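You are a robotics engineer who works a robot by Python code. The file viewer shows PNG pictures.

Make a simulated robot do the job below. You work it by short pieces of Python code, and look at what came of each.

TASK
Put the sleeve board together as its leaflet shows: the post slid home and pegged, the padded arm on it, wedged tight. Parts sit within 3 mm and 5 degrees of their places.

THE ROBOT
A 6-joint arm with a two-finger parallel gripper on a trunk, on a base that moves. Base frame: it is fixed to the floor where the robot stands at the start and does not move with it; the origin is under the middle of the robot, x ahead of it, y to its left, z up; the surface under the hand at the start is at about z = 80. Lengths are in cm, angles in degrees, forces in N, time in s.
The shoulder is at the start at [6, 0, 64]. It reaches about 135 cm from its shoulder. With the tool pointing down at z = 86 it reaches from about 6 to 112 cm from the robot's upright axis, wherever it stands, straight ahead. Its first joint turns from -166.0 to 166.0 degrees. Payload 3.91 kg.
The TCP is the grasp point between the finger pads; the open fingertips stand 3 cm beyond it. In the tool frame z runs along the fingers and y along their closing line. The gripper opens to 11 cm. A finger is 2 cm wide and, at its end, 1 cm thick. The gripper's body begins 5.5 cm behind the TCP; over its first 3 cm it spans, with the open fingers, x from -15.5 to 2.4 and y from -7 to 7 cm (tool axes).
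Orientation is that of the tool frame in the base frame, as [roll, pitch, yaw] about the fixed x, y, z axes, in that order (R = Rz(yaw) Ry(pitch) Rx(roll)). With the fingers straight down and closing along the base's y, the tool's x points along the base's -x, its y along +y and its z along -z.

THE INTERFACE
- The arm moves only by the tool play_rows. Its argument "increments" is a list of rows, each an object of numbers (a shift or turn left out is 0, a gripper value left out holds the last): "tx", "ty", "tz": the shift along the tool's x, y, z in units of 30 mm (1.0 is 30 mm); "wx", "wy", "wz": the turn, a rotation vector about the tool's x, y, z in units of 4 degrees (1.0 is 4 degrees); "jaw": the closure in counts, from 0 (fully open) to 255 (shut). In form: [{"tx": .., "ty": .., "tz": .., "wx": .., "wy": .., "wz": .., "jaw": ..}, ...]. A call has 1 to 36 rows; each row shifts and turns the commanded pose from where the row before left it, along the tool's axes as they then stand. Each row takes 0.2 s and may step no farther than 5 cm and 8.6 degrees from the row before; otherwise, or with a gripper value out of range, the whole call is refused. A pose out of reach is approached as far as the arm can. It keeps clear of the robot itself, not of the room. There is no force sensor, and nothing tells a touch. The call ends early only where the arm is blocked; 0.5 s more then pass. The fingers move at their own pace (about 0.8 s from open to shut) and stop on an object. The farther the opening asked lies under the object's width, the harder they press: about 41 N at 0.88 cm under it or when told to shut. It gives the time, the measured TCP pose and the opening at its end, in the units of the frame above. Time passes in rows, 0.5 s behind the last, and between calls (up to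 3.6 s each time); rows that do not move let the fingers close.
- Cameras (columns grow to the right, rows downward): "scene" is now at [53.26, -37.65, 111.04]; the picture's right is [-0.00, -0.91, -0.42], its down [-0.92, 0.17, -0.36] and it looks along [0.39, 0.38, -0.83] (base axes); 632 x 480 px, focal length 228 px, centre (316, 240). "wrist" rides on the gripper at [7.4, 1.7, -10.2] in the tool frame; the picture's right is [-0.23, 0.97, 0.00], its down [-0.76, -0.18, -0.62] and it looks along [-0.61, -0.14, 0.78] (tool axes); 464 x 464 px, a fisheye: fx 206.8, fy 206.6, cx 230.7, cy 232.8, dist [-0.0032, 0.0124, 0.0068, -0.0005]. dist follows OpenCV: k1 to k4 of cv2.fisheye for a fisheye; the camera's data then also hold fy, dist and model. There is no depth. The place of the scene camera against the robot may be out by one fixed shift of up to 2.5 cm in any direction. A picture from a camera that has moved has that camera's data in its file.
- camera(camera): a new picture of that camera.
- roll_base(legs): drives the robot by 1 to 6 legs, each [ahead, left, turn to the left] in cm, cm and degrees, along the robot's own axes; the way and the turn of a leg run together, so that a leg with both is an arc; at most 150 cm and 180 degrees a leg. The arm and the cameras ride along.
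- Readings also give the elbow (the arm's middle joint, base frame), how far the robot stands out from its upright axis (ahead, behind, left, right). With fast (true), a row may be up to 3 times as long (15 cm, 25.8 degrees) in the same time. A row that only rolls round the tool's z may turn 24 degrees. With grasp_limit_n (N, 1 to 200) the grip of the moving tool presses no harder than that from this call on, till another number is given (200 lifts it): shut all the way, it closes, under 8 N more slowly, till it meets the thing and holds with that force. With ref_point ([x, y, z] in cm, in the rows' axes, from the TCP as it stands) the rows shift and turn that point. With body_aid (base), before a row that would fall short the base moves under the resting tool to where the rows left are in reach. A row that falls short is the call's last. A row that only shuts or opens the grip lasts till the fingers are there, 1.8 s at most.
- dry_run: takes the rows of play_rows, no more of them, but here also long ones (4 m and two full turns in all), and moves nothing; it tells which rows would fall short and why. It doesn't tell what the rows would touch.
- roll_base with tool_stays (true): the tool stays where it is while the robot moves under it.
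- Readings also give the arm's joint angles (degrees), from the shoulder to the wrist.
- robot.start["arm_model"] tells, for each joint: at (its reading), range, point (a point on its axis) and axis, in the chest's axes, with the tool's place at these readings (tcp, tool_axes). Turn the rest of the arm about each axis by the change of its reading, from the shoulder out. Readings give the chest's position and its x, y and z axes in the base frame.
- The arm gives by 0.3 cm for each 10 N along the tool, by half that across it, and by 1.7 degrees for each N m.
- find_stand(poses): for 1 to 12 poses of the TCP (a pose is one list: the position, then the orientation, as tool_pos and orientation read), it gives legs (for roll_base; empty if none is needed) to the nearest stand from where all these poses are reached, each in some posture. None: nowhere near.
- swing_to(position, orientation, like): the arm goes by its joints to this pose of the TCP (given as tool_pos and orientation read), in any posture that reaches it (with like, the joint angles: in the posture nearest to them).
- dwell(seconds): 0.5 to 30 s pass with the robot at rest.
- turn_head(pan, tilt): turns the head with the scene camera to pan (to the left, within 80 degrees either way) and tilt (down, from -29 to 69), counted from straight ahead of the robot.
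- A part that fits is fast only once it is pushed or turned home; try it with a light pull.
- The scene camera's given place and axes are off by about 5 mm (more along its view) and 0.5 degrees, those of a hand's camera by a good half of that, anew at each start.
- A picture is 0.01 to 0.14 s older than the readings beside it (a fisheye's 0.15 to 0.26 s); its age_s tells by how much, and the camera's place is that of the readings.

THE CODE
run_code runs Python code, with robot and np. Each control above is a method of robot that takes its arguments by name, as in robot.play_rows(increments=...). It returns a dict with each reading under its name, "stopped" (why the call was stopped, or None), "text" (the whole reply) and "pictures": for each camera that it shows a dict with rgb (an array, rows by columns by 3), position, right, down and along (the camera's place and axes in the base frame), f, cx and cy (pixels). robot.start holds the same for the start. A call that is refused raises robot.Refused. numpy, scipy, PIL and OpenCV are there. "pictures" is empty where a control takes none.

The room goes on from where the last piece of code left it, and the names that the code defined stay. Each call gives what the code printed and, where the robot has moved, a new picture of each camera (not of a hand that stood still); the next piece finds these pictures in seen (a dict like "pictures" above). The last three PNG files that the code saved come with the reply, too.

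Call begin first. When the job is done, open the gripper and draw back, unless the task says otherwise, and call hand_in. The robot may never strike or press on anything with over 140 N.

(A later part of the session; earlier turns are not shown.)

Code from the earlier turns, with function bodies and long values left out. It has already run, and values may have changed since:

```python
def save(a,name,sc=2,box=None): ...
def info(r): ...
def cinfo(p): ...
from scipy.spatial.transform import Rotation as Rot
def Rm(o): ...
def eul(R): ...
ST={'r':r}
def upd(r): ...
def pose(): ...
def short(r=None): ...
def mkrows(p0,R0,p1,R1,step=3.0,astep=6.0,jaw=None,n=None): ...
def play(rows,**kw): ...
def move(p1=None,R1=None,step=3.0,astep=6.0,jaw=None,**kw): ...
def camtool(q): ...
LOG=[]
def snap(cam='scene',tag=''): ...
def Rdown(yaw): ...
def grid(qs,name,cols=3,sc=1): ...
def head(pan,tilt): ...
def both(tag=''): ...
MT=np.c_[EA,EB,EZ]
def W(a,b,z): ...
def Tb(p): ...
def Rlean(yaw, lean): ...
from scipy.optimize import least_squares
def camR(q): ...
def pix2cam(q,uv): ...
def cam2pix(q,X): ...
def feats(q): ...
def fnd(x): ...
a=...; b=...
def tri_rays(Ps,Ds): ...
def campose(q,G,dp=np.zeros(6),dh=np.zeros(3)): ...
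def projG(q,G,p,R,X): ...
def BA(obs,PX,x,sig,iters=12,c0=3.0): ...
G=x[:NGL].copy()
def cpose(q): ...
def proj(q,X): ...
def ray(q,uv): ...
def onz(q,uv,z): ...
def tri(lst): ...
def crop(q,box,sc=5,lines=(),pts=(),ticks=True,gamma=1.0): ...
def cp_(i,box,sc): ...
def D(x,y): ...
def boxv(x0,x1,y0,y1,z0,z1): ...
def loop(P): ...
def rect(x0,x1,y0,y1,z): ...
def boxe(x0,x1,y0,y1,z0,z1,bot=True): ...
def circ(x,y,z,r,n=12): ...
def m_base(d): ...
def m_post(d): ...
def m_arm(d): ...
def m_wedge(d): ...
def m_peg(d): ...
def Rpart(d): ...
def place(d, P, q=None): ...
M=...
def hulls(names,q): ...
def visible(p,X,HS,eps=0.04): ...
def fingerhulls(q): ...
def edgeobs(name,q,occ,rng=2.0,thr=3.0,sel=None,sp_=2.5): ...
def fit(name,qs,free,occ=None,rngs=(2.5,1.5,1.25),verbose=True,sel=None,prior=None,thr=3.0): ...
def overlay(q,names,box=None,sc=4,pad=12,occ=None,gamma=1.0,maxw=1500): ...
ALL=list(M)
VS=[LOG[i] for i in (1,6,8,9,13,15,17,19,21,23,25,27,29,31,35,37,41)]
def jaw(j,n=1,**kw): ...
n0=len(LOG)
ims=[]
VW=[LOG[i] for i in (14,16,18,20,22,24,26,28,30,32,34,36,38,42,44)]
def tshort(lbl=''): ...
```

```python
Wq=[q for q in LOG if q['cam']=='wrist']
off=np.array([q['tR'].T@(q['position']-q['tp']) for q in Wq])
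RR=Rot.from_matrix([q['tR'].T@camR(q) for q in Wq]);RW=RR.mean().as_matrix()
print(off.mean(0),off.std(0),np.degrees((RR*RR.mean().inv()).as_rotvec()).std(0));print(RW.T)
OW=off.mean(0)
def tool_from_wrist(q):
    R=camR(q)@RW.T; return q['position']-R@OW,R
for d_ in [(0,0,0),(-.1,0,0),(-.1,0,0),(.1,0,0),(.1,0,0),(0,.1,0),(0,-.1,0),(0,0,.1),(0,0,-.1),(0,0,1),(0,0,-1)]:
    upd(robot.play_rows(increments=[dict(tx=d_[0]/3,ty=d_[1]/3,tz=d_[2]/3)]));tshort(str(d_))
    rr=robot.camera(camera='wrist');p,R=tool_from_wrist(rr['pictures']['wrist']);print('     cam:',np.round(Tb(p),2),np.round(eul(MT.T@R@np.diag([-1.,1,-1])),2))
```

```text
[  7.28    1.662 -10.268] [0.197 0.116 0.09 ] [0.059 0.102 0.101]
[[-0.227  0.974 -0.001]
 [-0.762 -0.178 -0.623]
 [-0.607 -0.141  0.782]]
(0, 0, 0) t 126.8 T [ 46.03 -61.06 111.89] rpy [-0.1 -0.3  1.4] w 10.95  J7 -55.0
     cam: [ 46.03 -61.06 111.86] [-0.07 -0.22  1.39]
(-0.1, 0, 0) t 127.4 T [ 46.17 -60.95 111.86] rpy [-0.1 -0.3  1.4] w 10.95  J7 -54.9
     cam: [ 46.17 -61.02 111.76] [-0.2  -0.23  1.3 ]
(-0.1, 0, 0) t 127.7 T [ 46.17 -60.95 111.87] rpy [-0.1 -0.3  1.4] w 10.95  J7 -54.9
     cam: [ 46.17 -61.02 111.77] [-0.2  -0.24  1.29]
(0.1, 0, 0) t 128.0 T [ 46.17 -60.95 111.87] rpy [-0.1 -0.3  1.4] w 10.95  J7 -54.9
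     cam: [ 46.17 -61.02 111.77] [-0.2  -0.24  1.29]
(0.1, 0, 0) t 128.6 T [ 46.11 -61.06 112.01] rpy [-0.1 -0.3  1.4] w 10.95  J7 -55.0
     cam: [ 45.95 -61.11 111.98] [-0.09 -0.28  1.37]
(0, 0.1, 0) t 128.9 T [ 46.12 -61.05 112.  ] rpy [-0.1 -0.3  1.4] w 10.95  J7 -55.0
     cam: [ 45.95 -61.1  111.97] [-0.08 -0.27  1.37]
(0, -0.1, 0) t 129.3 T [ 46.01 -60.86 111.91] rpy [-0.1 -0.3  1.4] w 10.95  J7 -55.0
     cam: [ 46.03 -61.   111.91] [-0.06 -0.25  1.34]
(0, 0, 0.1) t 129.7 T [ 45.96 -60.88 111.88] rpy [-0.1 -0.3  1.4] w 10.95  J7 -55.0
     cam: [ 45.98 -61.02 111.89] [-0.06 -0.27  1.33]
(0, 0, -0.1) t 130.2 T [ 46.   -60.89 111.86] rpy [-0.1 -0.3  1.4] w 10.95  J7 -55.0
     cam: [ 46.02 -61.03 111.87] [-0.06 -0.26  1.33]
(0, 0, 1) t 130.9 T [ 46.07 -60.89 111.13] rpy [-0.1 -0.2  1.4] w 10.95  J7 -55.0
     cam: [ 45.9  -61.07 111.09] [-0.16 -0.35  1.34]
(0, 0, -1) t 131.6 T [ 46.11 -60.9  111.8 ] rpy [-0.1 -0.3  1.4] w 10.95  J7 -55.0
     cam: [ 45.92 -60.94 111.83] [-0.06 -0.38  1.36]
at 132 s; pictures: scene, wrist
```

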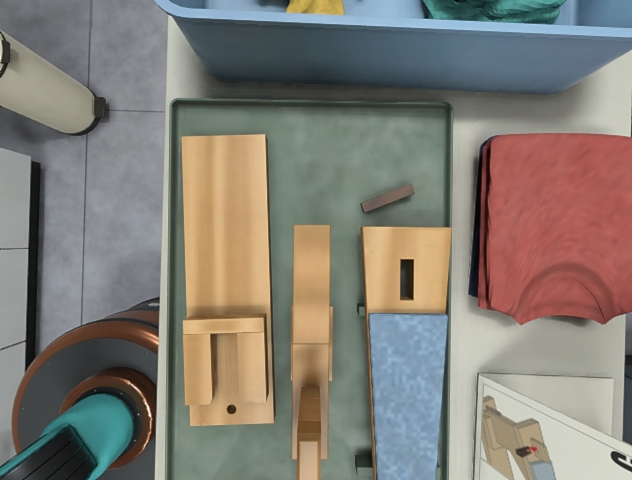

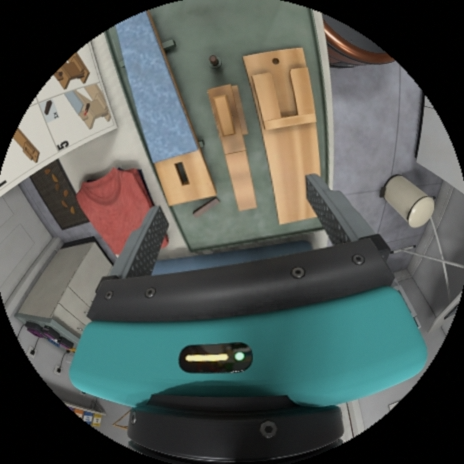

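```python
def rpy(R): return eul(MT.T@R@np.diag([-1.,1,-1]))
cum=np.zeros(3)
for d_ in [(0,0,0),(-.1,0,0),(-.1,0,0),(-.1,0,0),(.1,0,0),(.1,0,0),(.1,0,0),(0,.1,0),(0,.1,0),(0,-.2,0),(0,0,.1),(0,0,-.1),(0,0,1),(0,0,-1)]:
    upd(robot.play_rows(increments=[dict(tx=d_[0]/3,ty=d_[1]/3,tz=d_[2]/3),{}]));cum+=np.array(d_)*[-1,1,-1]
    q=snap('scene');w_=snap('wrist');p,R=tool_from_wrist(w_)
    d0=dict(M['base']);fit('base',[q],['a','b','z'],ALL,verbose=False);er=np.array([M['base'][k]-d0[k] for k in 'abz']);M['base']=d0
    print(np.round(cum,2),'read',np.round(Tb(q['tp'])-[46,-61,111.9],2),'wcam',np.round(Tb(p)-[46,-61,111.9],2),'scam',np.round(Tb(q['position'])-[57,-61,113],2),'true scam',np.round(Tb(q['position'])-er-[57,-61,113],2),'err',np.round(er,2))
```

```text
[0. 0. 0.] read [ 0.09  0.09 -0.09] wcam [-0.09  0.05 -0.05] scam [0.04 0.33 0.08] true scam [0.01 0.37 0.09] err [ 0.03 -0.04 -0.01]
[0.1 0.  0. ] read [0.1  0.08 0.08] wcam [ 0.19 -0.03 -0.04] scam [0.18 0.32 0.15] true scam [0.16 0.36 0.15] err [ 0.03 -0.04 -0.  ]
[0.2 0.  0. ] read [0.15 0.07 0.05] wcam [ 0.23 -0.05 -0.07] scam [0.23 0.31 0.12] true scam [0.2  0.35 0.12] err [ 0.02 -0.04 -0.  ]
[0.3 0.  0. ] read [ 0.38 -0.02  0.04] wcam [ 0.21 -0.03 -0.06] scam [0.37 0.3  0.09] true scam [0.35 0.34 0.1 ] err [ 0.02 -0.04 -0.01]
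[0.2 0.  0. ] read [ 0.33 -0.02  0.02] wcam [ 0.16 -0.04 -0.08] scam [0.33 0.29 0.06] true scam [0.31 0.33 0.07] err [ 0.02 -0.04 -0.01]
[0.1 0.  0. ] read [ 0.24 -0.04  0.04] wcam [-0.08 -0.11  0.01] scam [0.16 0.27 0.14] true scam [0.14 0.31 0.14] err [ 0.02 -0.03 -0.  ]
[0. 0. 0.] read [ 0.18 -0.06  0.  ] wcam [-0.13 -0.13 -0.02] scam [0.1  0.25 0.1 ] true scam [0.08 0.29 0.11] err [ 0.02 -0.04 -0.01]
[0.  0.1 0. ] read [ 0.03  0.13 -0.05] wcam [-0.15 -0.01 -0.08] scam [0.04 0.34 0.07] true scam [0.02 0.37 0.08] err [ 0.02 -0.04 -0.01]
[0.  0.2 0. ] read [ 0.05  0.29 -0.06] wcam [ 0.01  0.17 -0.07] scam [0.08 0.52 0.04] true scam [0.06 0.56 0.04] err [ 0.02 -0.04 -0.  ]
[0. 0. 0.] read [ 0.09  0.05 -0.14] wcam [-0.18 -0.06 -0.09] scam [0.04 0.3  0.  ] true scam [0.02 0.34 0.  ] err [ 0.02 -0.04 -0.  ]
[ 0.   0.  -0.1] read [ 0.09  0.05 -0.14] wcam [-0.18 -0.06 -0.09] scam [0.04 0.3  0.  ] true scam [0.02 0.34 0.01] err [ 0.02 -0.04 -0.01]
[0. 0. 0.] read [ 0.12 -0.01 -0.02] wcam [-0.07 -0.05 -0.09] scam [0.08 0.29 0.06] true scam [0.05 0.33 0.07] err [ 0.02 -0.04 -0.01]
[ 0.  0. -1.] read [ 0.04 -0.02 -0.94] wcam [ 0.03 -0.14 -1.02] scam [ 0.03  0.27 -0.85] true scam [-0.    0.31 -0.83] err [ 0.03 -0.04 -0.02]
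[0. 0. 0.] read [ 0.03 -0.14 -0.06] wcam [-0.03 -0.06 -0.21] scam [0.01 0.24 0.02] true scam [-0.01  0.28  0.01] err [ 0.02 -0.04  0.01]
at 139 s; pictures: scene, wrist
```

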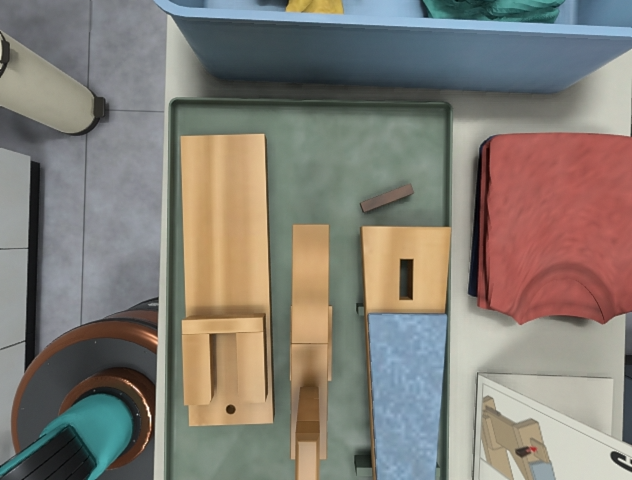

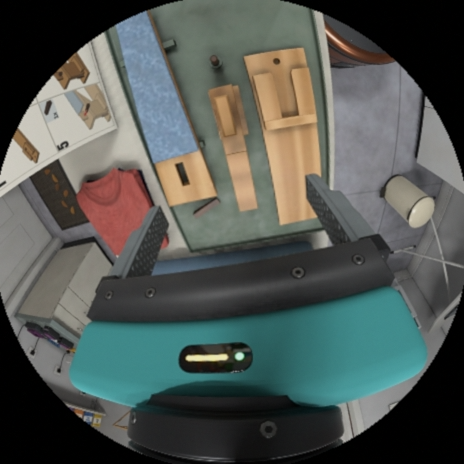

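```python
Sq=[q for q in LOG if q['cam']=='scene']
Sq=Sq[:-12]
R00=np.array([[0,-1,0],[1,0,0],[0,0,1.]]).T
def headfk(h,hd):
    Rp=Rot.from_euler('x',-hd[0],degrees=True).as_matrix();Rt=Rot.from_euler('y',hd[1],degrees=True).as_matrix()
    return h[0:3]+Rp@Rt@h[3:6],Rp@Rt@R00@Rot.from_rotvec(np.radians(h[6:9])).as_matrix()
def f(h):
    out=[]
    for q in Sq:
        o,Rh=headfk(h,q['head'])
        out+=list((q['tp']+q['tR']@o-(q['position']+h[9:12]))/0.1)+list(np.degrees(Rot.from_matrix((q['tR']@Rh).T@camR(q)).as_rotvec())/0.1)
    return np.array(out)
s_=least_squares(f,np.r_[-8.5,0,-13,-2.5,0,12,0,0,0,0,0,0.]);HK=s_.x
print(HK);print(np.sqrt(np.diag(np.linalg.pinv(s_.jac.T@s_.jac))));print(s_.fun.reshape(-1,6).std(0)*.1);print(G[:3])
```

```text
[ -8.56   -0.063 -13.071  -2.471   0.048  11.802   0.006  -0.016   0.025  -0.015   0.009   0.107]
[0.081 0.042 0.09  0.079 0.041 0.04  0.017 0.017 0.017 0.021 0.023 0.078]
[0.034 0.06  0.049 0.076 0.064 0.095]
[-0.347 -0.46  -0.973]
at 139 s; pictures: none, as the robot has not moved
```

```python
s_=least_squares(lambda h:f(np.r_[h,0,0,0]),HK[:9]);HK=s_.x;print(HK)
def tool_from_scene(q):
    o,Rh=headfk(HK,q['head']);R=camR(q)@Rh.T;return q['position']-R@o,R
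last=None
for q in LOG:
    if q['cam']=='scene': last=tool_from_scene(q)
    q['tp_read']=q['tp'];q['tp'],q['tR']=last
Wq=VW
def setw(q,m):
    q['cp']=q['tp']+q['tR']@m[:3];q['cR']=q['tR']@RW@Rot.from_rotvec(np.radians(m[3:])).as_matrix()
WM=np.r_[OW+RW@G[14:17],G[17:20]];print(WM)
for rng in(2,1.5,1.25):
    for q in Wq:setw(q,WM)
    O=[]
    for q in Wq:
        for n in('base','post','arm'):
            o=edgeobs(n,q,ALL,rng)
            if o is None or not len(o['ei']):continue
            d=M[n];E_=place(d,np.array(d['fn'](d)[0]).reshape(-1,3),q).reshape(-1,2,3)
            O.append((q,o,E_[o['ei'],0]*(1-o['tt'][:,None])+E_[o['ei'],1]*o['tt'][:,None]))
    def fw(m):
        for q in Wq:setw(q,m)
        return np.concatenate([((proj(q,X)-o['u'])*o['nr']).sum(1)*o['w'] for q,o,X in O])
    s_=least_squares(fw,WM,loss='cauchy',f_scale=.3);WM=s_.x;print(WM,np.median(np.abs(s_.fun)))
for q in LOG:
    if q['cam']=='wrist':setw(q,WM)
def snap(cam='scene',tag='',log=True):
    rr=upd(robot.camera(camera=cam));q=dict(rr['pictures'][cam])
    q.update(cam=cam,tag=tag,head=rr['head pan, tilt'],J=rr['joint angles'],w=rr['width'],tp_read=np.array(rr['tool_pos']))
    if cam=='scene': ST['tp']=tool_from_scene(q)
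    q['tp'],q['tR']=ST['tp']
    if cam=='wrist': setw(q,WM)
    if log: LOG.append(q)
    return q
def pose():
    snap(log=False);return ST['tp']
def goto(p1,R1,tol=0.05,atol=0.15,n=4,step=2.5,astep=6,**kw):
    p1=np.array(p1,float)
    for k in range(n):
        p,R=pose();er=np.linalg.norm(p1-p);ea=np.degrees(Rot.from_matrix(R.T@R1).magnitude())
        if er<tol and ea<atol: break
        r=play(mkrows(p,R,p1,R1,step,astep)+[{},{}],**kw)
        if r['stopped']:break
    return ST['r']
def shift(dw,step=1.0,pad=1,**kw): # open-loop shift of the commanded pose, world axes
    p,R=pose();return play(mkrows(p,R,p+np.array(dw,float),R,step)+[{}]*pad,**kw)
def tshort(lbl=''):
    p,R=pose();r=ST['r']
    print(lbl,'t',r['clock'],'T',np.round(Tb(p),2),'rpy',np.round(rpy(R),2),'w',r['width'],r['stopped'] or '','J',r['joint angles'][4:])
def Pp(name,x,y,z): return place(M[name],[[x,y,z]])[0]
pg=Pp('post',8.6,0,M['post']['h']+0.2);Rg=Rdown(45+M['post']['yaw'])
print(Tb(pg))
goto(pg+[0,0,11],Rg,jaw_=None) if False else goto(pg+[0,0,11],Rg);tshort()
jaw(100,2)
head(0,22)
a,b=both()
save(overlay(a,ALL,box=(0,0,632,480),sc=2),'a.png',1);save(overlay(b,ALL,box=(100,50,380,300),sc=4),'b.png',1)
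```

```text
[ -8.554  -0.069 -12.958  -2.475   0.049  11.791   0.006  -0.016   0.025]
[  7.261   1.603 -10.549   0.024  -0.021   0.015]
[  7.428   1.561 -10.534  -0.181   0.097   0.108] 0.3125029020105491
[  7.434   1.562 -10.532  -0.19    0.099   0.109] 0.29111661197027816
[  7.433   1.56  -10.534  -0.188   0.1     0.112] 0.2810514735573963
[ 45.994 -60.721  92.55 ]
Traceback (most recent call last):
  File "code25", line 54, in <module>
    goto(pg+[0,0,11],Rg,jaw_=None) if False else goto(pg+[0,0,11],Rg);tshort()
                                                 ~~~~^^^^^^^^^^^^^^^^
  File "code25", line 41, in goto
    p,R=pose();er=np.linalg.norm(p1-p);ea=np.degrees(Rot.from_matrix(R.T@R1).magnitude())
        ~~~~^^
  File "code25", line 37, in pose
    snap(log=False);return ST['tp']
    ~~~~^^^^^^^^^^^
  File "code25", line 30, in snap
    q.update(cam=cam,tag=tag,head=rr['head pan, tilt'],J=rr['joint angles'],w=rr['width'],tp_read=np.array(rr['tool_pos']))
                                  ~~^^^^^^^^^^^^^^^^^^
KeyError: 'head pan, tilt'
at 139 s; pictures: none, as the robot has not moved
```

```python
upd(robot.dwell(seconds=0.5))
def snap(cam='scene',tag='',log=True):
    q=dict(robot.camera(camera=cam)['pictures'][cam]);rr=ST['r']
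    q.update(cam=cam,tag=tag,head=rr['head pan, tilt'],J=rr['joint angles'],w=rr['width'],tp_read=np.array(rr['tool_pos']))
    if cam=='scene': ST['tp']=tool_from_scene(q)
    q['tp'],q['tR']=ST['tp']
    if cam=='wrist': setw(q,WM)
    if log: LOG.append(q)
    return q
for q in Wq:
    out=[]
    for n in ['base']:
        d0=dict(M[n]);fit(n,[q],['a','b','z','yaw'],ALL,verbose=False);out+=[M[n][k]-d0[k] for k in('a','b','z','yaw')];M[n]=d0
    print(np.round(out,2),np.round(q['tp']-q['tp_read'],2))
goto(pg+[0,0,11],Rg);tshort()
jaw(100,2)
head(0,22)
a,b=both()
save(overlay(a,ALL,box=(0,0,632,480),sc=2),'a.png',1);save(overlay(b,ALL,box=(100,50,380,300),sc=4),'b.png',1)
```

```text
[0.05 0.01 0.1  0.02] [-0.02 -0.    0.07]
[0.09 0.02 0.09 0.06] [0.01 0.07 0.04]
[ 0.02  0.15  0.04 -0.07] [ 0.08  0.07 -0.02]
[-0.01  0.01  0.02  0.09] [0.06 0.01 0.13]
[0.01 0.05 0.05 0.09] [0.   0.04 0.02]
[ 0.03  0.17  0.04 -0.08] [0.06 0.01 0.01]
[-0.    0.15  0.    0.09] [-0.    0.08  0.01]
[-0.1   0.11  0.04 -0.02] [-0.02  0.03 -0.09]
[-0.25  0.03  0.12 -0.05] [-0.01 -0.09 -0.18]
[-0.16  0.06  0.06 -0.12] [-0.08  0.08 -0.08]
[ 0.06  0.04  0.   -0.  ] [ 0.   -0.13  0.02]
[0.09 0.02 0.   0.06] [-0.06 -0.09 -0.  ]
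[ 0.01 -0.05  0.06  0.02] [0.05 0.09 0.08]
[ 0.08  0.03 -0.1  -0.  ] [-0.02  0.09 -0.03]
[ 0.09  0.06 -0.08 -0.02] [ 0.02 -0.1  -0.03]
 t 143.2 T [ 46.05 -60.68 103.53] rpy [0.19 0.27 1.27] w 10.95  J [-0.1, 88.3, -54.7]
at 146 s; pictures: scene, wrist, a.png, b.png
```

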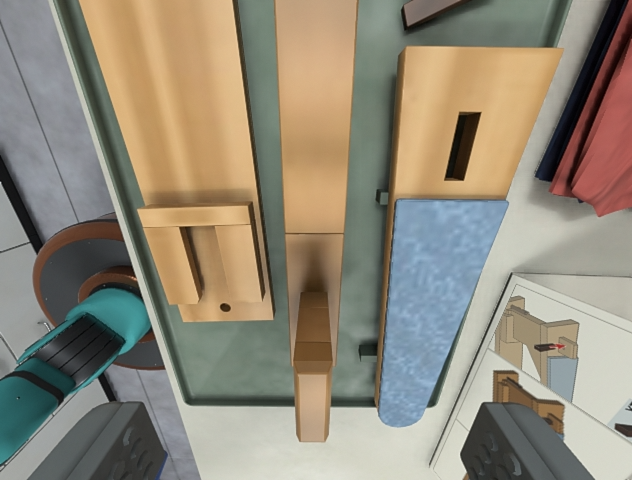

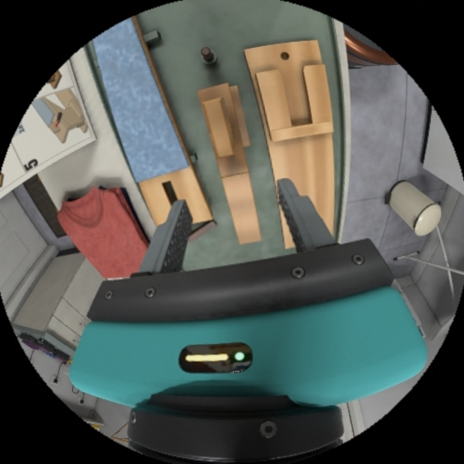

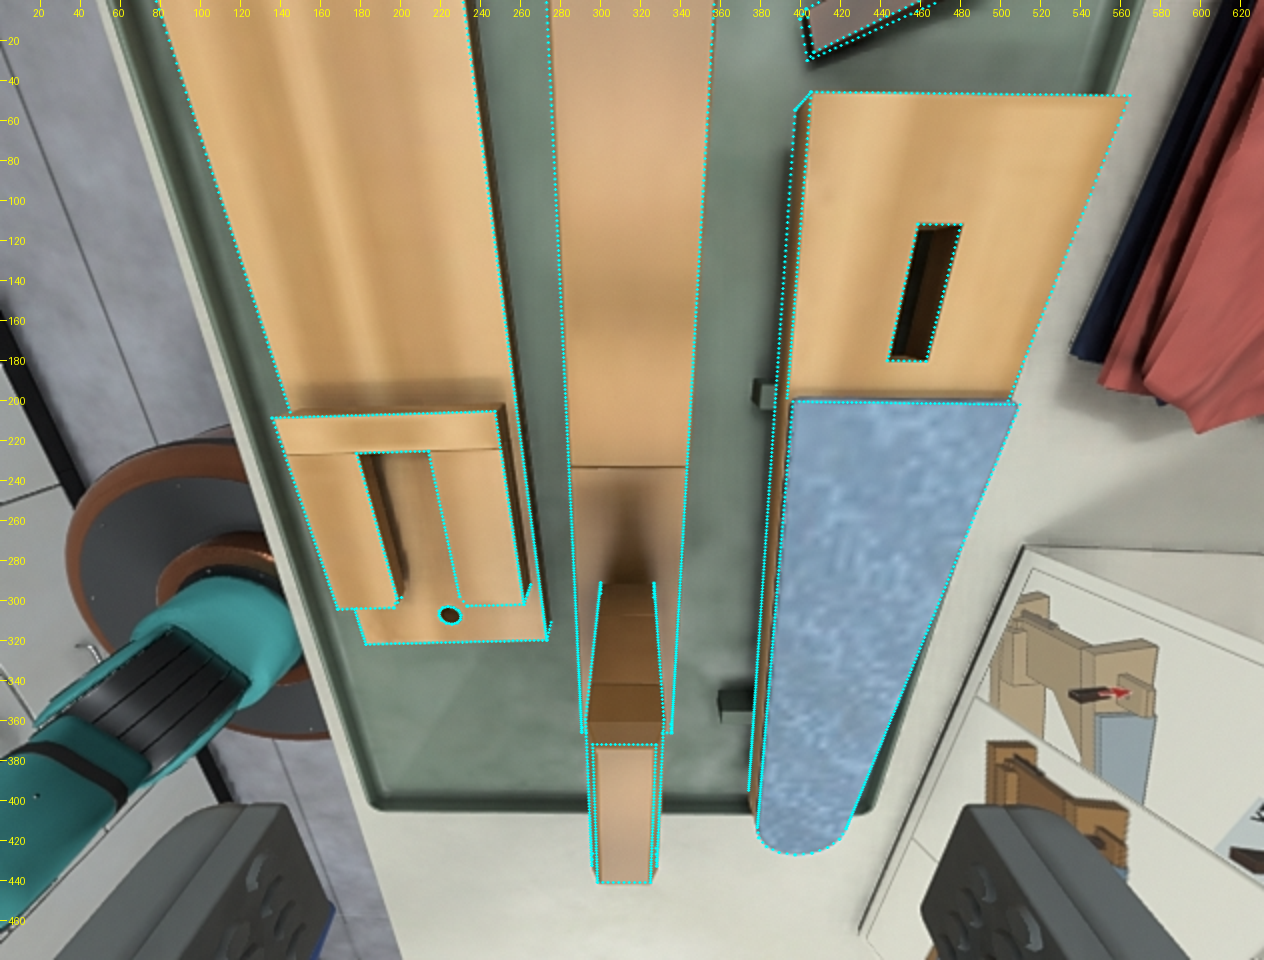

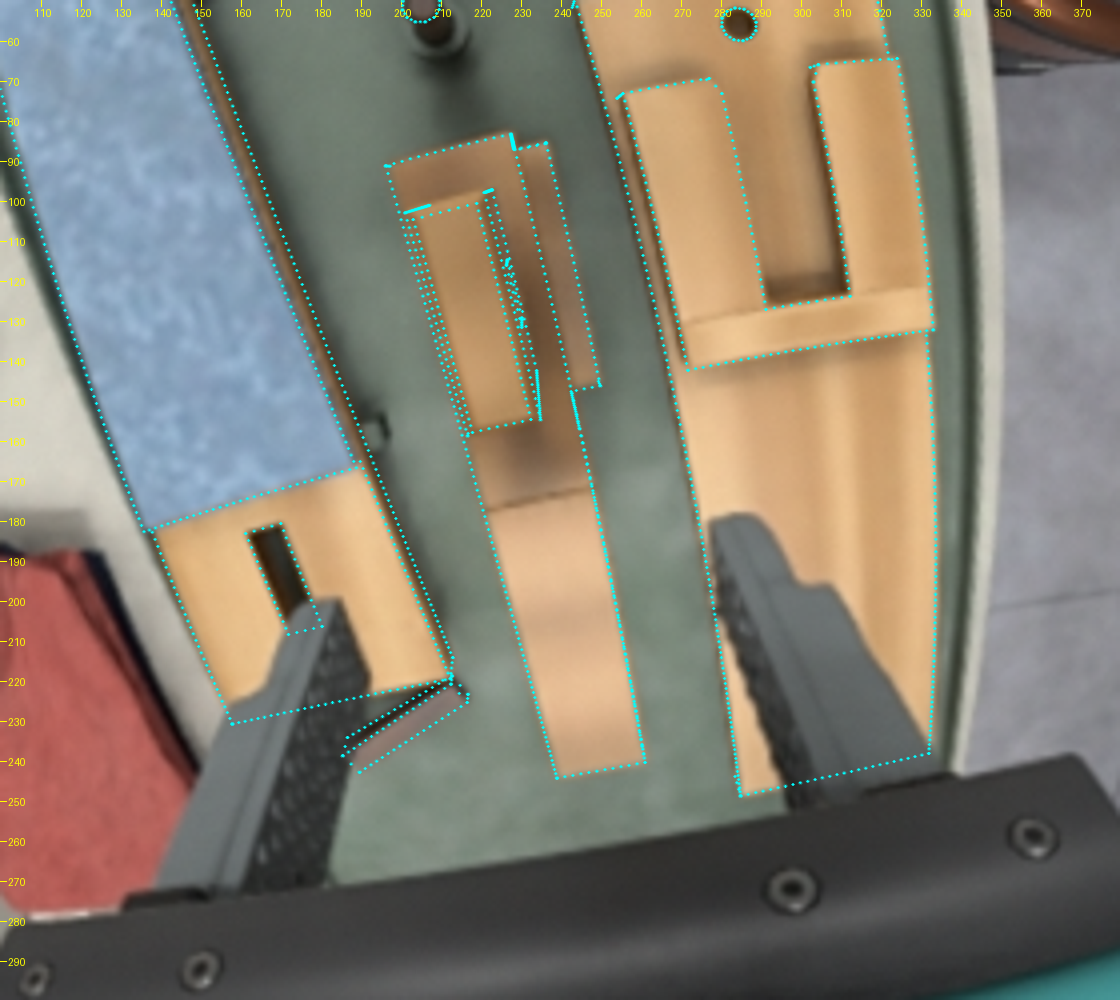

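```python
Wq=VW+[LOG[i] for i in (46,)]+[b]
z0=np.r_[WM,0,0,0]
for rng in(2,1.5,1.25,1.25):
    O=[]
    for q in Wq:
        setw(q,z0[:6]);q['cp']=q['cp']-z0[6:]
        for n in('base','post','arm'):
            o=edgeobs(n,q,ALL,rng)
            if o is None or not len(o['ei']):continue
            d=M[n];E_=place(d,np.array(d['fn'](d)[0]).reshape(-1,3),q).reshape(-1,2,3)
            O.append((q,o,E_[o['ei'],0]*(1-o['tt'][:,None])+E_[o['ei'],1]*o['tt'][:,None]))
    def fw(m):
        for q in Wq:setw(q,m[:6])
        return np.concatenate([((proj(q,X+m[6:])-o['u'])*o['nr']).sum(1)*o['w'] for q,o,X in O])
    s_=least_squares(fw,z0,loss='cauchy',f_scale=.3);z0=s_.x;print(z0,Tb(z0[6:]),np.median(np.abs(s_.fun)))
print(0.4*np.sqrt(np.diag(np.linalg.pinv(s_.jac.T@s_.jac))))
# fingertip check in the scene pictures
FQ=[a,LOG[43],LOG[47],LOG[7]]
for q in FQ:
    print(q['head'],q['w'])
def fl(q):
    w=q['w']/2
    return [np.array(e_)@q['tR'].T+q['tp'] for e_ in boxe(-1,1,w,w+1,-3,3)+boxe(-1,1,-w-1,-w,-3,3)]
grid([crop(q,(0,280,632,480),2.5,lines=fl(q),gamma=.7) for q in [a,LOG[7]]],'a.png',1)
```

```text
[  7.31    1.602 -10.45    0.012   0.04    0.12   -0.022   0.082  -0.125] [ 0.043  0.074 -0.125] 0.20492817607993985
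[  7.308   1.596 -10.453   0.02    0.047   0.124  -0.022   0.083  -0.127] [ 0.043  0.075 -0.127] 0.19849950794922971
[  7.307   1.596 -10.454   0.02    0.047   0.126  -0.022   0.084  -0.127] [ 0.044  0.075 -0.127] 0.19376325365691455
[  7.307   1.596 -10.454   0.02    0.047   0.126  -0.022   0.084  -0.127] [ 0.044  0.075 -0.127] 0.1937440352011801
[0.009 0.008 0.014 0.013 0.012 0.01  0.003 0.003 0.012]
[0.0, 22.0] 6.68
[0.0, 19.9] 5.48
[0.0, 20.1] 1.45
[0.0, 29.9] 10.99
at 146 s; pictures: a.png
```

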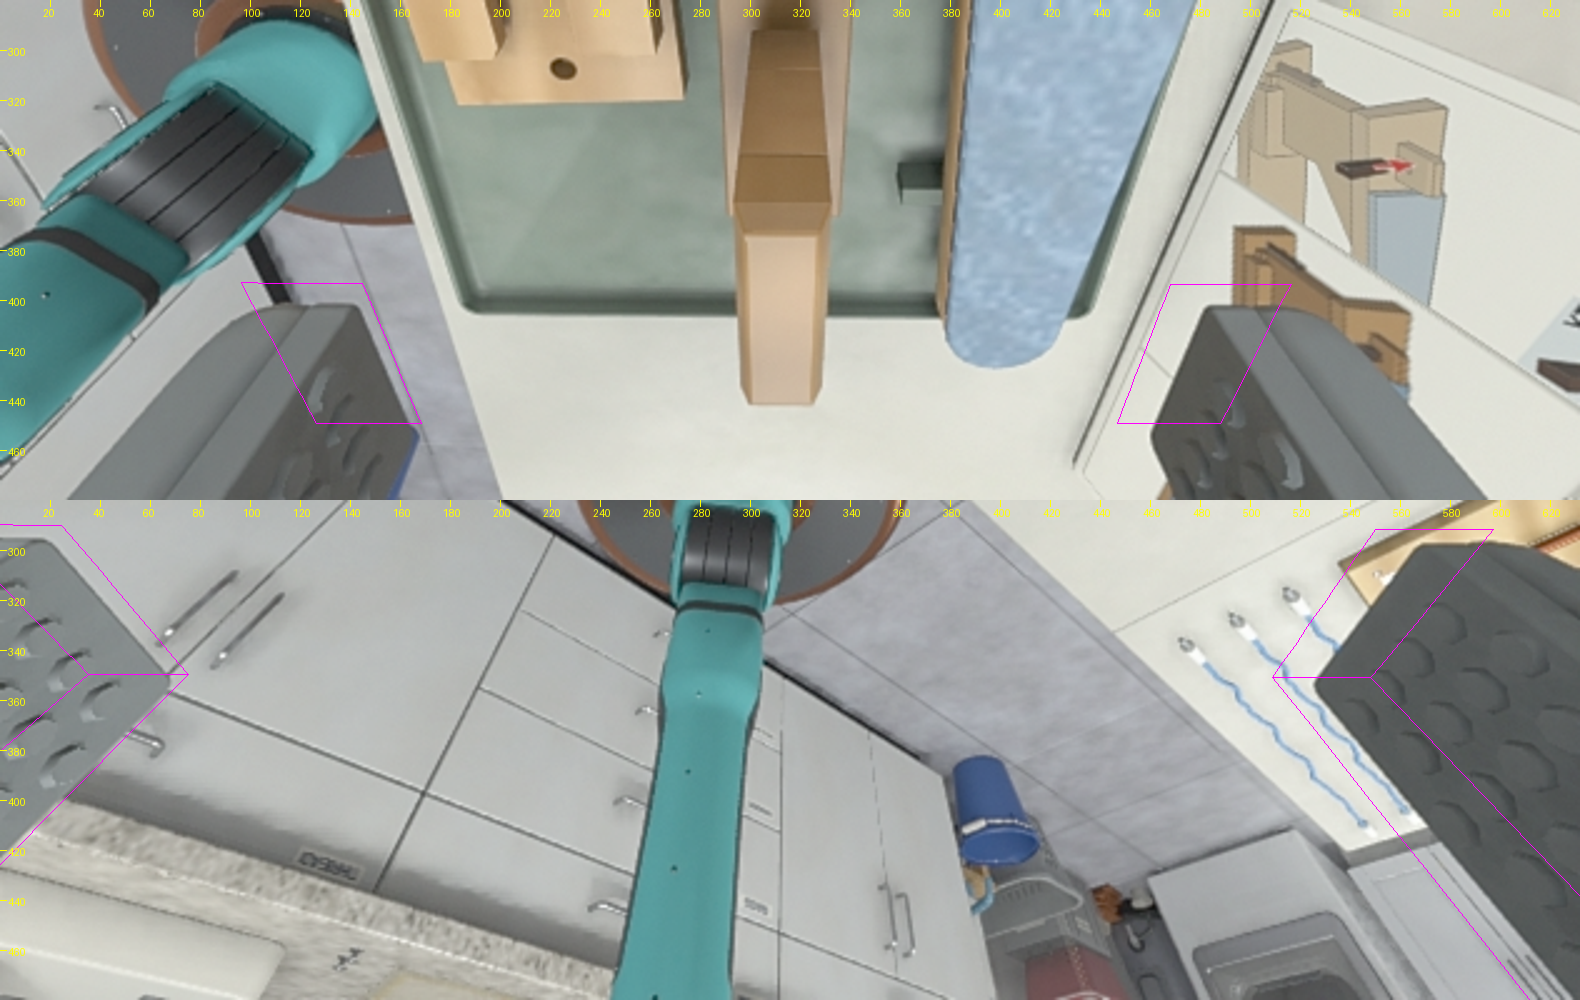

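```python
dl=z0[6:].copy();WM=z0[:6].copy();G[:3]+=dl
for n in ALL:
    for k,v in zip('abz',Tb(dl)): M[n][k]+=float(v)
for q in LOG:
    if q['cam']=='scene':
        if 'cp' in q: q['cp']=q['cp']+dl
    else: setw(q,WM)
grid([crop(q,(0,280,632,480),2.5,lines=fl(q),gamma=.7) for q in [a,LOG[7],LOG[47]]],'a.png',1)
for n in ALL: print(n,{k:round(v,2) for k,v in M[n].items() if k!='fn'})
```

```text
base {'a': 31.89, 'b': -50.52, 'z': 81.97, 'yaw': 3.31, 'L': 37.96, 'w': 5.48, 't': 1.6, 'hx': 2.0, 'hr': 0.63, 'r0': 4.01, 'r1': 12.72, 'r2': 14.48, 'ro': 4.98, 'ri': 1.66, 'rc': 1.97, 'cl': 0.61, 'rh': 1.79, 'gh': 0.92, 'gw': 3.15}
post {'a': 37.44, 'b': -60.81, 'z': 80.39, 'yaw': 1.06, 'L': 9.99, 'w': 1.57, 'h': 11.83, 'fw': 2.76, 'ft': 0.78, 'bl': 20.24, 'b0': 5.92, 'b1': 10.92, 't0': 1.3, 't1': 6.27, 'tw': 0.79, 'th': 16.93, 'tc': 16.5, 'c': 0.17, 'hx': 3.78, 'hw': 0.74, 'hb': 13.38, 'hl': 14.71, 'hr': 14.95}
arm {'a': 51.83, 'b': -72.16, 'z': 83.97, 'yaw': 180.91, 'ml': 2.52, 'mw': 0.81, 'x0': 6.46, 'w0': 5.47, 'w1': 2.95, 'x1': 32.56, 't': 1.71, 'px': 4.14, 'ph': 0.7, 'pi': 0.03, 'pitch': 0.11, 'roll': 0.37}
wedge {'a': 62.25, 'b': -70.28, 'z': 80.47, 'yaw': 111.96, 'L': 6.93, 'w': 0.67, 'h0': 1.5, 'h1': 0.7}
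peg {'a': 32.15, 'b': -60.98, 'z': 80.32, 'yaw': 0, 'L': 5.53, 'r': 0.57}
at 146 s; pictures: a.png
```

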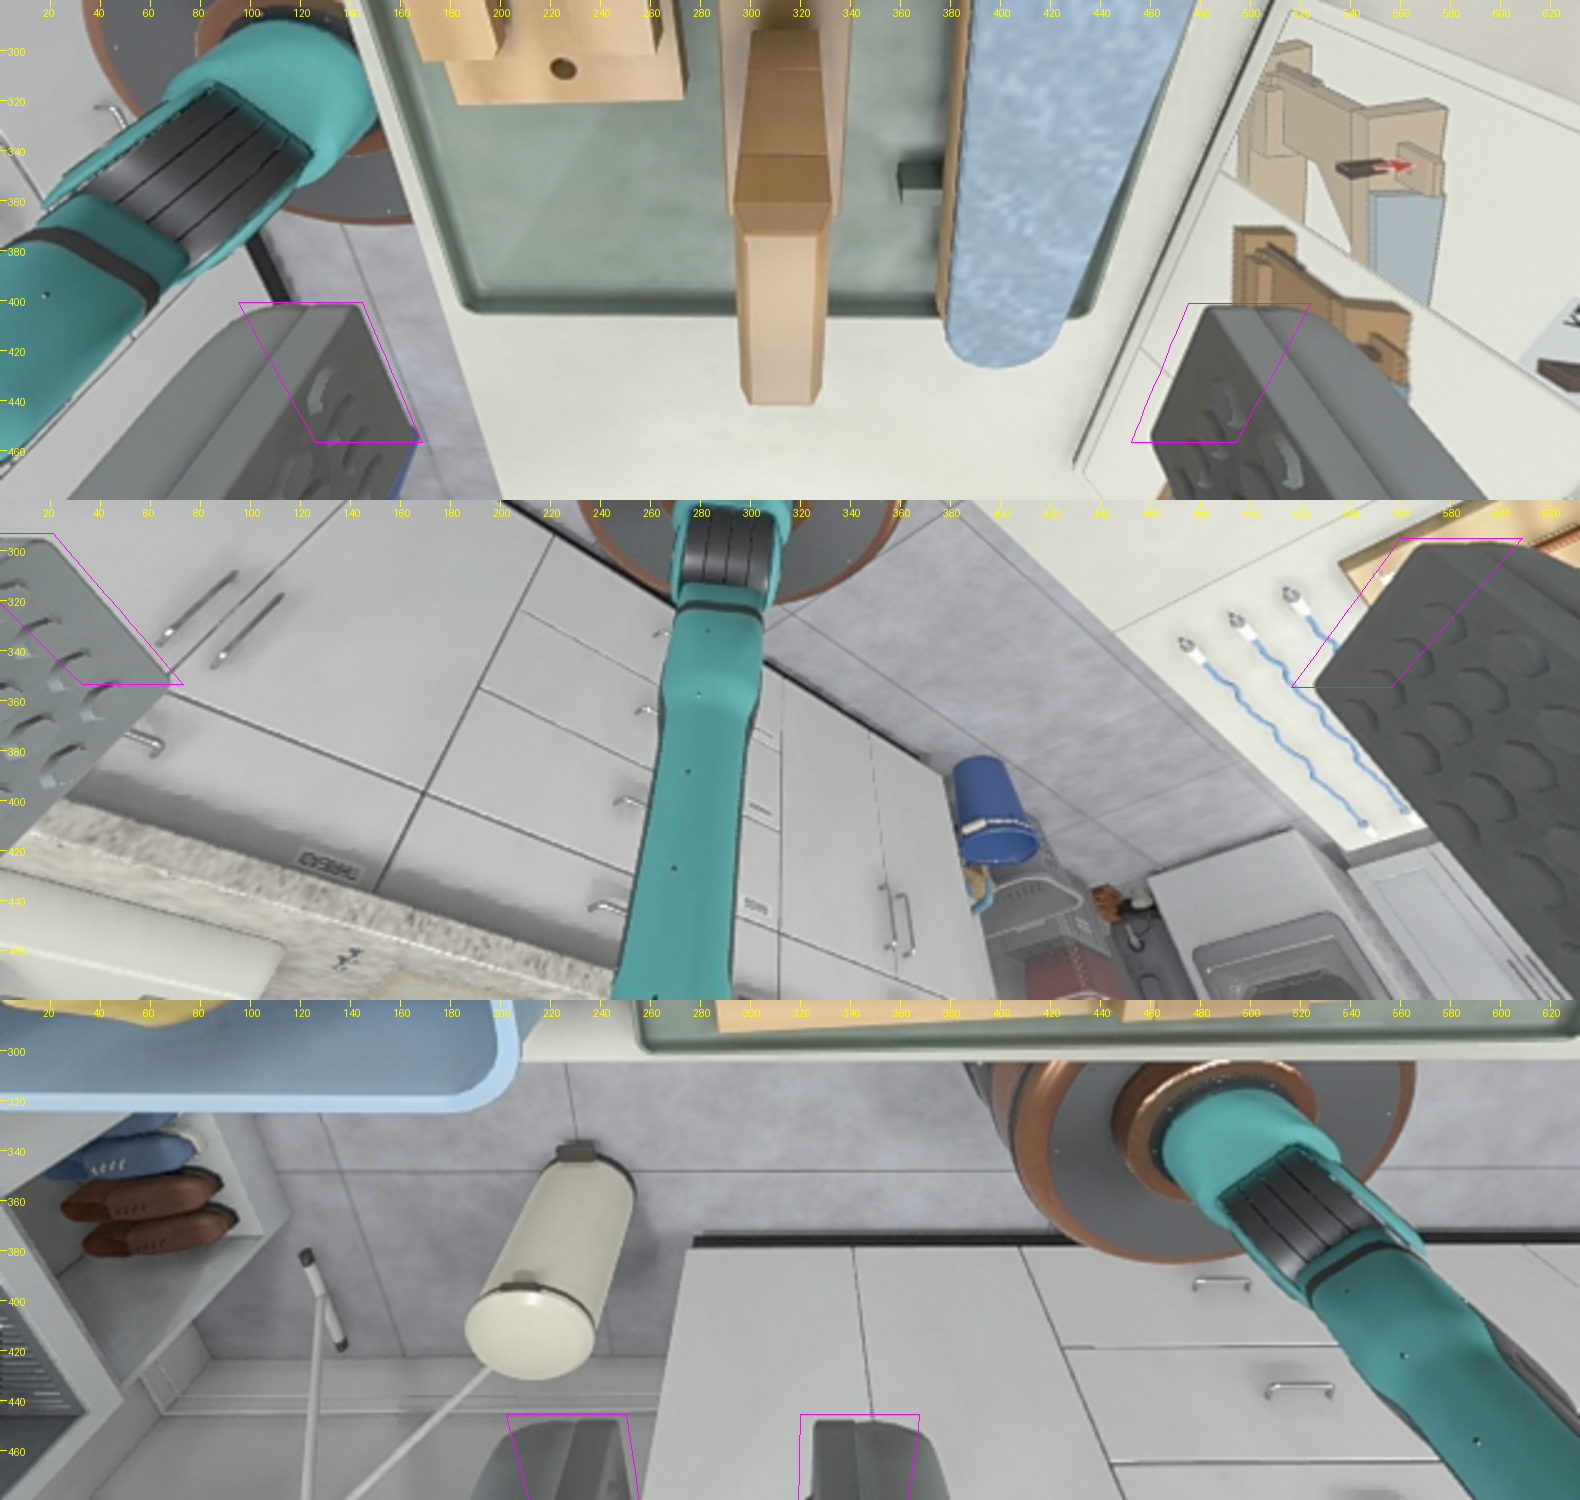

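```python
HK[1]+=0.035;WM[1]+=0.035
head(20,8)
pg=Pp('post',8.6,0,M['post']['h']+0.3);Rg=Rdown(45+M['post']['yaw'])
goto(pg+[0,0,4.5],Rg,n=2);tshort()
goto(pg,Rg,step=1.2,n=3);tshort();print(Tb(pg))
a,b=both()
save(overlay(a,ALL,box=(0,0,632,480),sc=2),'a.png',1);save(overlay(b,ALL,box=(100,20,380,300),sc=4),'b.png',1)
```

```text
t 149.4 T [ 46.01 -60.58  97.02] rpy [-0.19 -0.11  0.78] w 6.68  J [0.0, 80.9, -54.2]
 t 152.1 T [ 46.01 -60.59  92.54] rpy [0.02 0.01 1.29] w 6.68  J [0.0, 76.6, -54.7]
[ 46.038 -60.646  92.523]
at 153 s; pictures: scene, wrist, a.png, b.png
```

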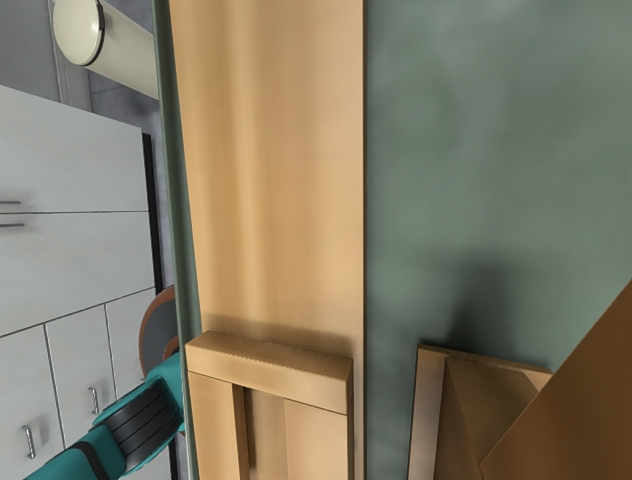

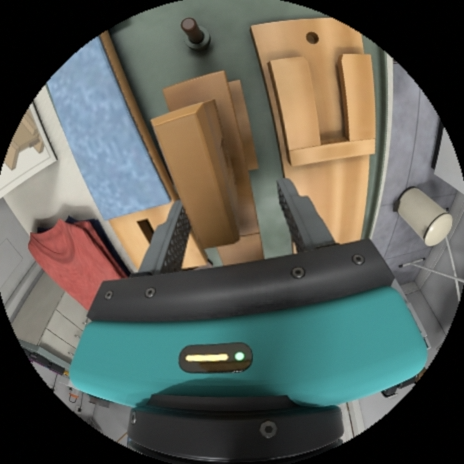

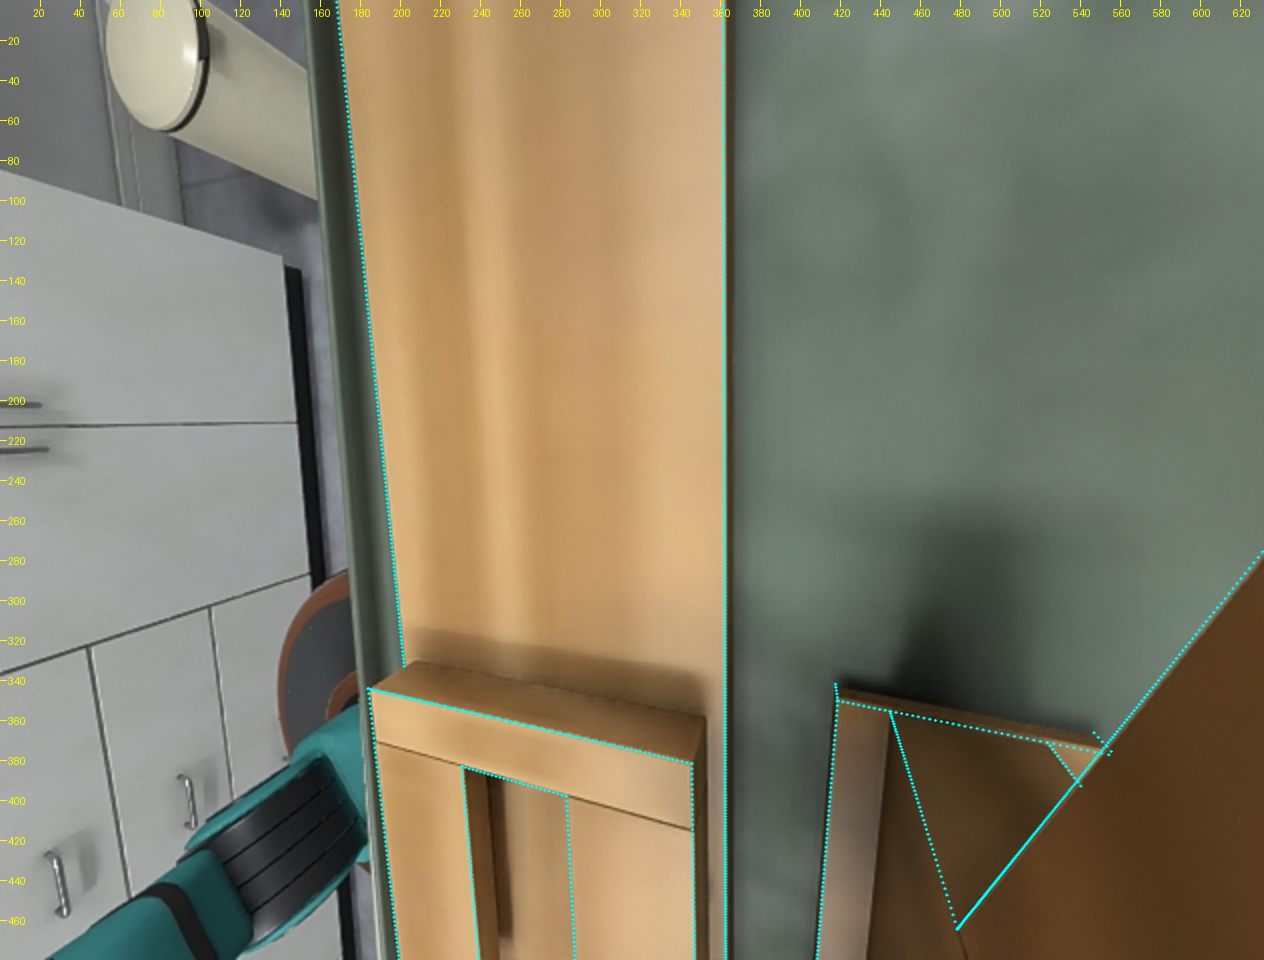

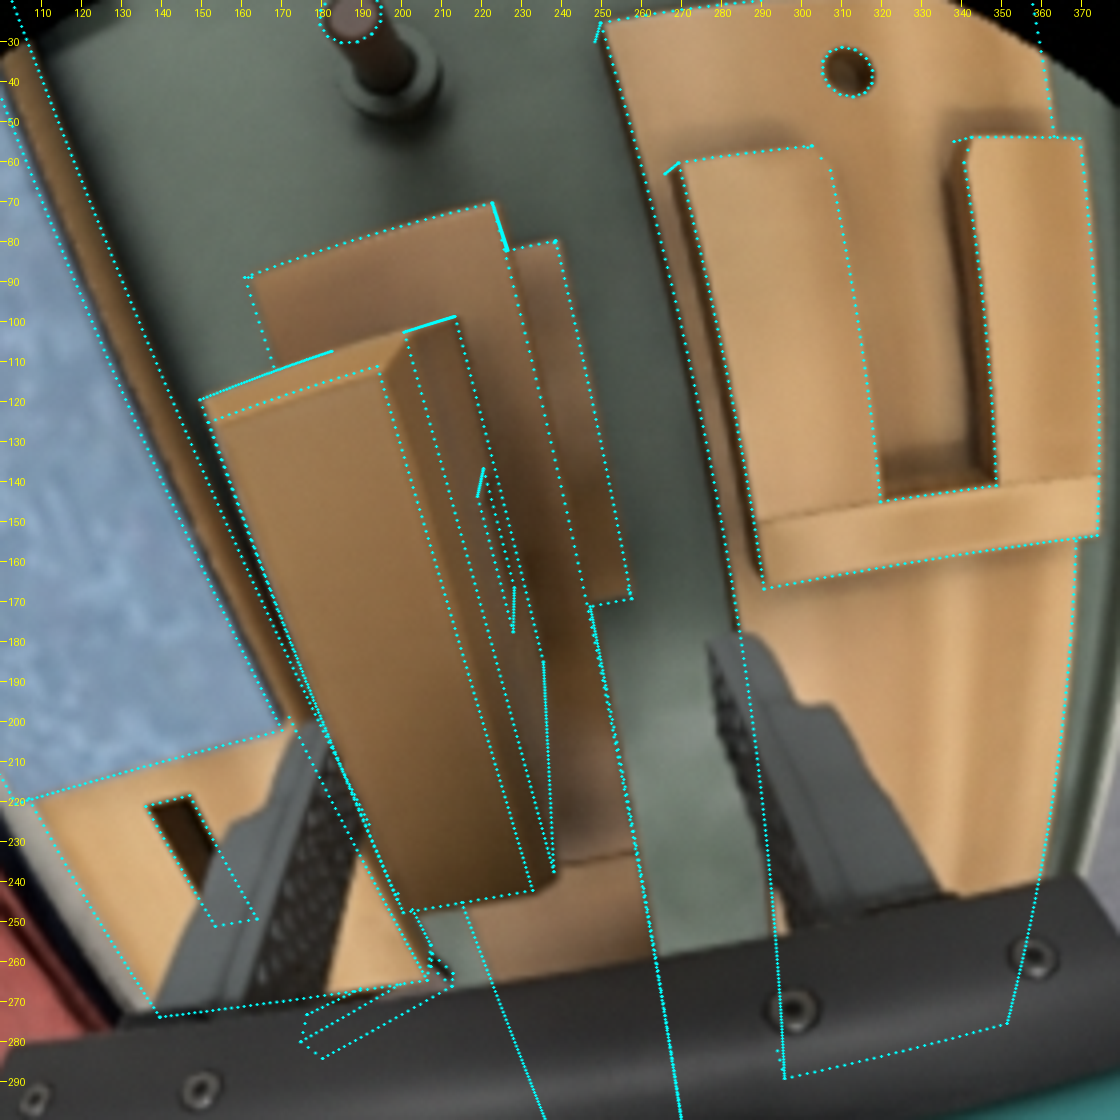

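```python
FL=np.diag([-1.,1,-1])
def partpose(d,tp=None):
    R=Rpart(d);p=np.array([d['a'],d['b'],d['z']])
    if d.get('intool'):
        P,Rt=tp;return P+Rt@FL@p,Rt@FL@R
    return MT@p,MT@R
def setpose(d,p,R,tp=None):
    if tp is None: d['intool']=False;p=MT.T@p;R=MT.T@R
    else: d['intool']=True;P,Rt=tp;p=FL@Rt.T@(p-P);R=FL@Rt.T@R
    d['a'],d['b'],d['z']=map(float,p);d['roll'],d['pitch'],d['yaw']=map(float,eul(R))
def attach(n): tp=pose();setpose(M[n],*partpose(M[n],tp),tp)
def detach(n): tp=pose();setpose(M[n],*partpose(M[n],tp))
def toolfor(n,p,R): # tool pose that puts held part n at world pose p,R
    d=M[n];Rt=R@Rpart(d).T@FL;return p-Rt@FL@np.array([d['a'],d['b'],d['z']]),Rt
def rel(n,ref,tp=None):
    tp=tp or pose();p,R=partpose(M[n],tp);p0,R0=partpose(M[ref],tp);return R0.T@(p-p0),eul(R0.T@R)
P6=['a','b','z','roll','pitch','yaw']
for j in (150,170,178): jaw(j,2)
jaw(255,1);jaw(255,2);tshort('closed')
attach('post');print({k:round(M['post'][k],2) for k in P6})
shift([0,0,1.5],step=.5);shift([0,0,5.5],step=1.5);tshort()
a,b=both();head(-22,12);a2=snap()
fit('post',[a,b,a2],P6,ALL)
save(overlay(a,ALL,box=(200,200,632,480),sc=2.5),'a.png',1);save(overlay(a2,ALL,box=(0,200,432,480),sc=2.5),'c.png',1);save(overlay(b,ALL,box=(100,20,380,300),sc=3),'b.png',1)
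```

```text
closed t 155.9 T [ 46.01 -60.59  92.51] rpy [0.17 0.08 1.33] w 3.21  J [0.1, 76.7, -54.8]
{'a': -8.56, 'b': -0.06, 'z': -12.13, 'roll': -0.17, 'pitch': -0.08, 'yaw': -0.26}
 t 158.2 T [ 45.94 -60.62  99.56] rpy [ 0.25 -0.03  1.3 ] w 3.21  J [0.2, 83.9, -54.8]
post n 311 med 0.207 a=-8.66(0.01) b=-0.01(0.01) z=-12.06(0.00) roll=-0.22(0.03) pitch=0.20(0.03) yaw=-0.18(0.03)
at 160 s; pictures: scene, wrist, a.png, c.png, b.png
```

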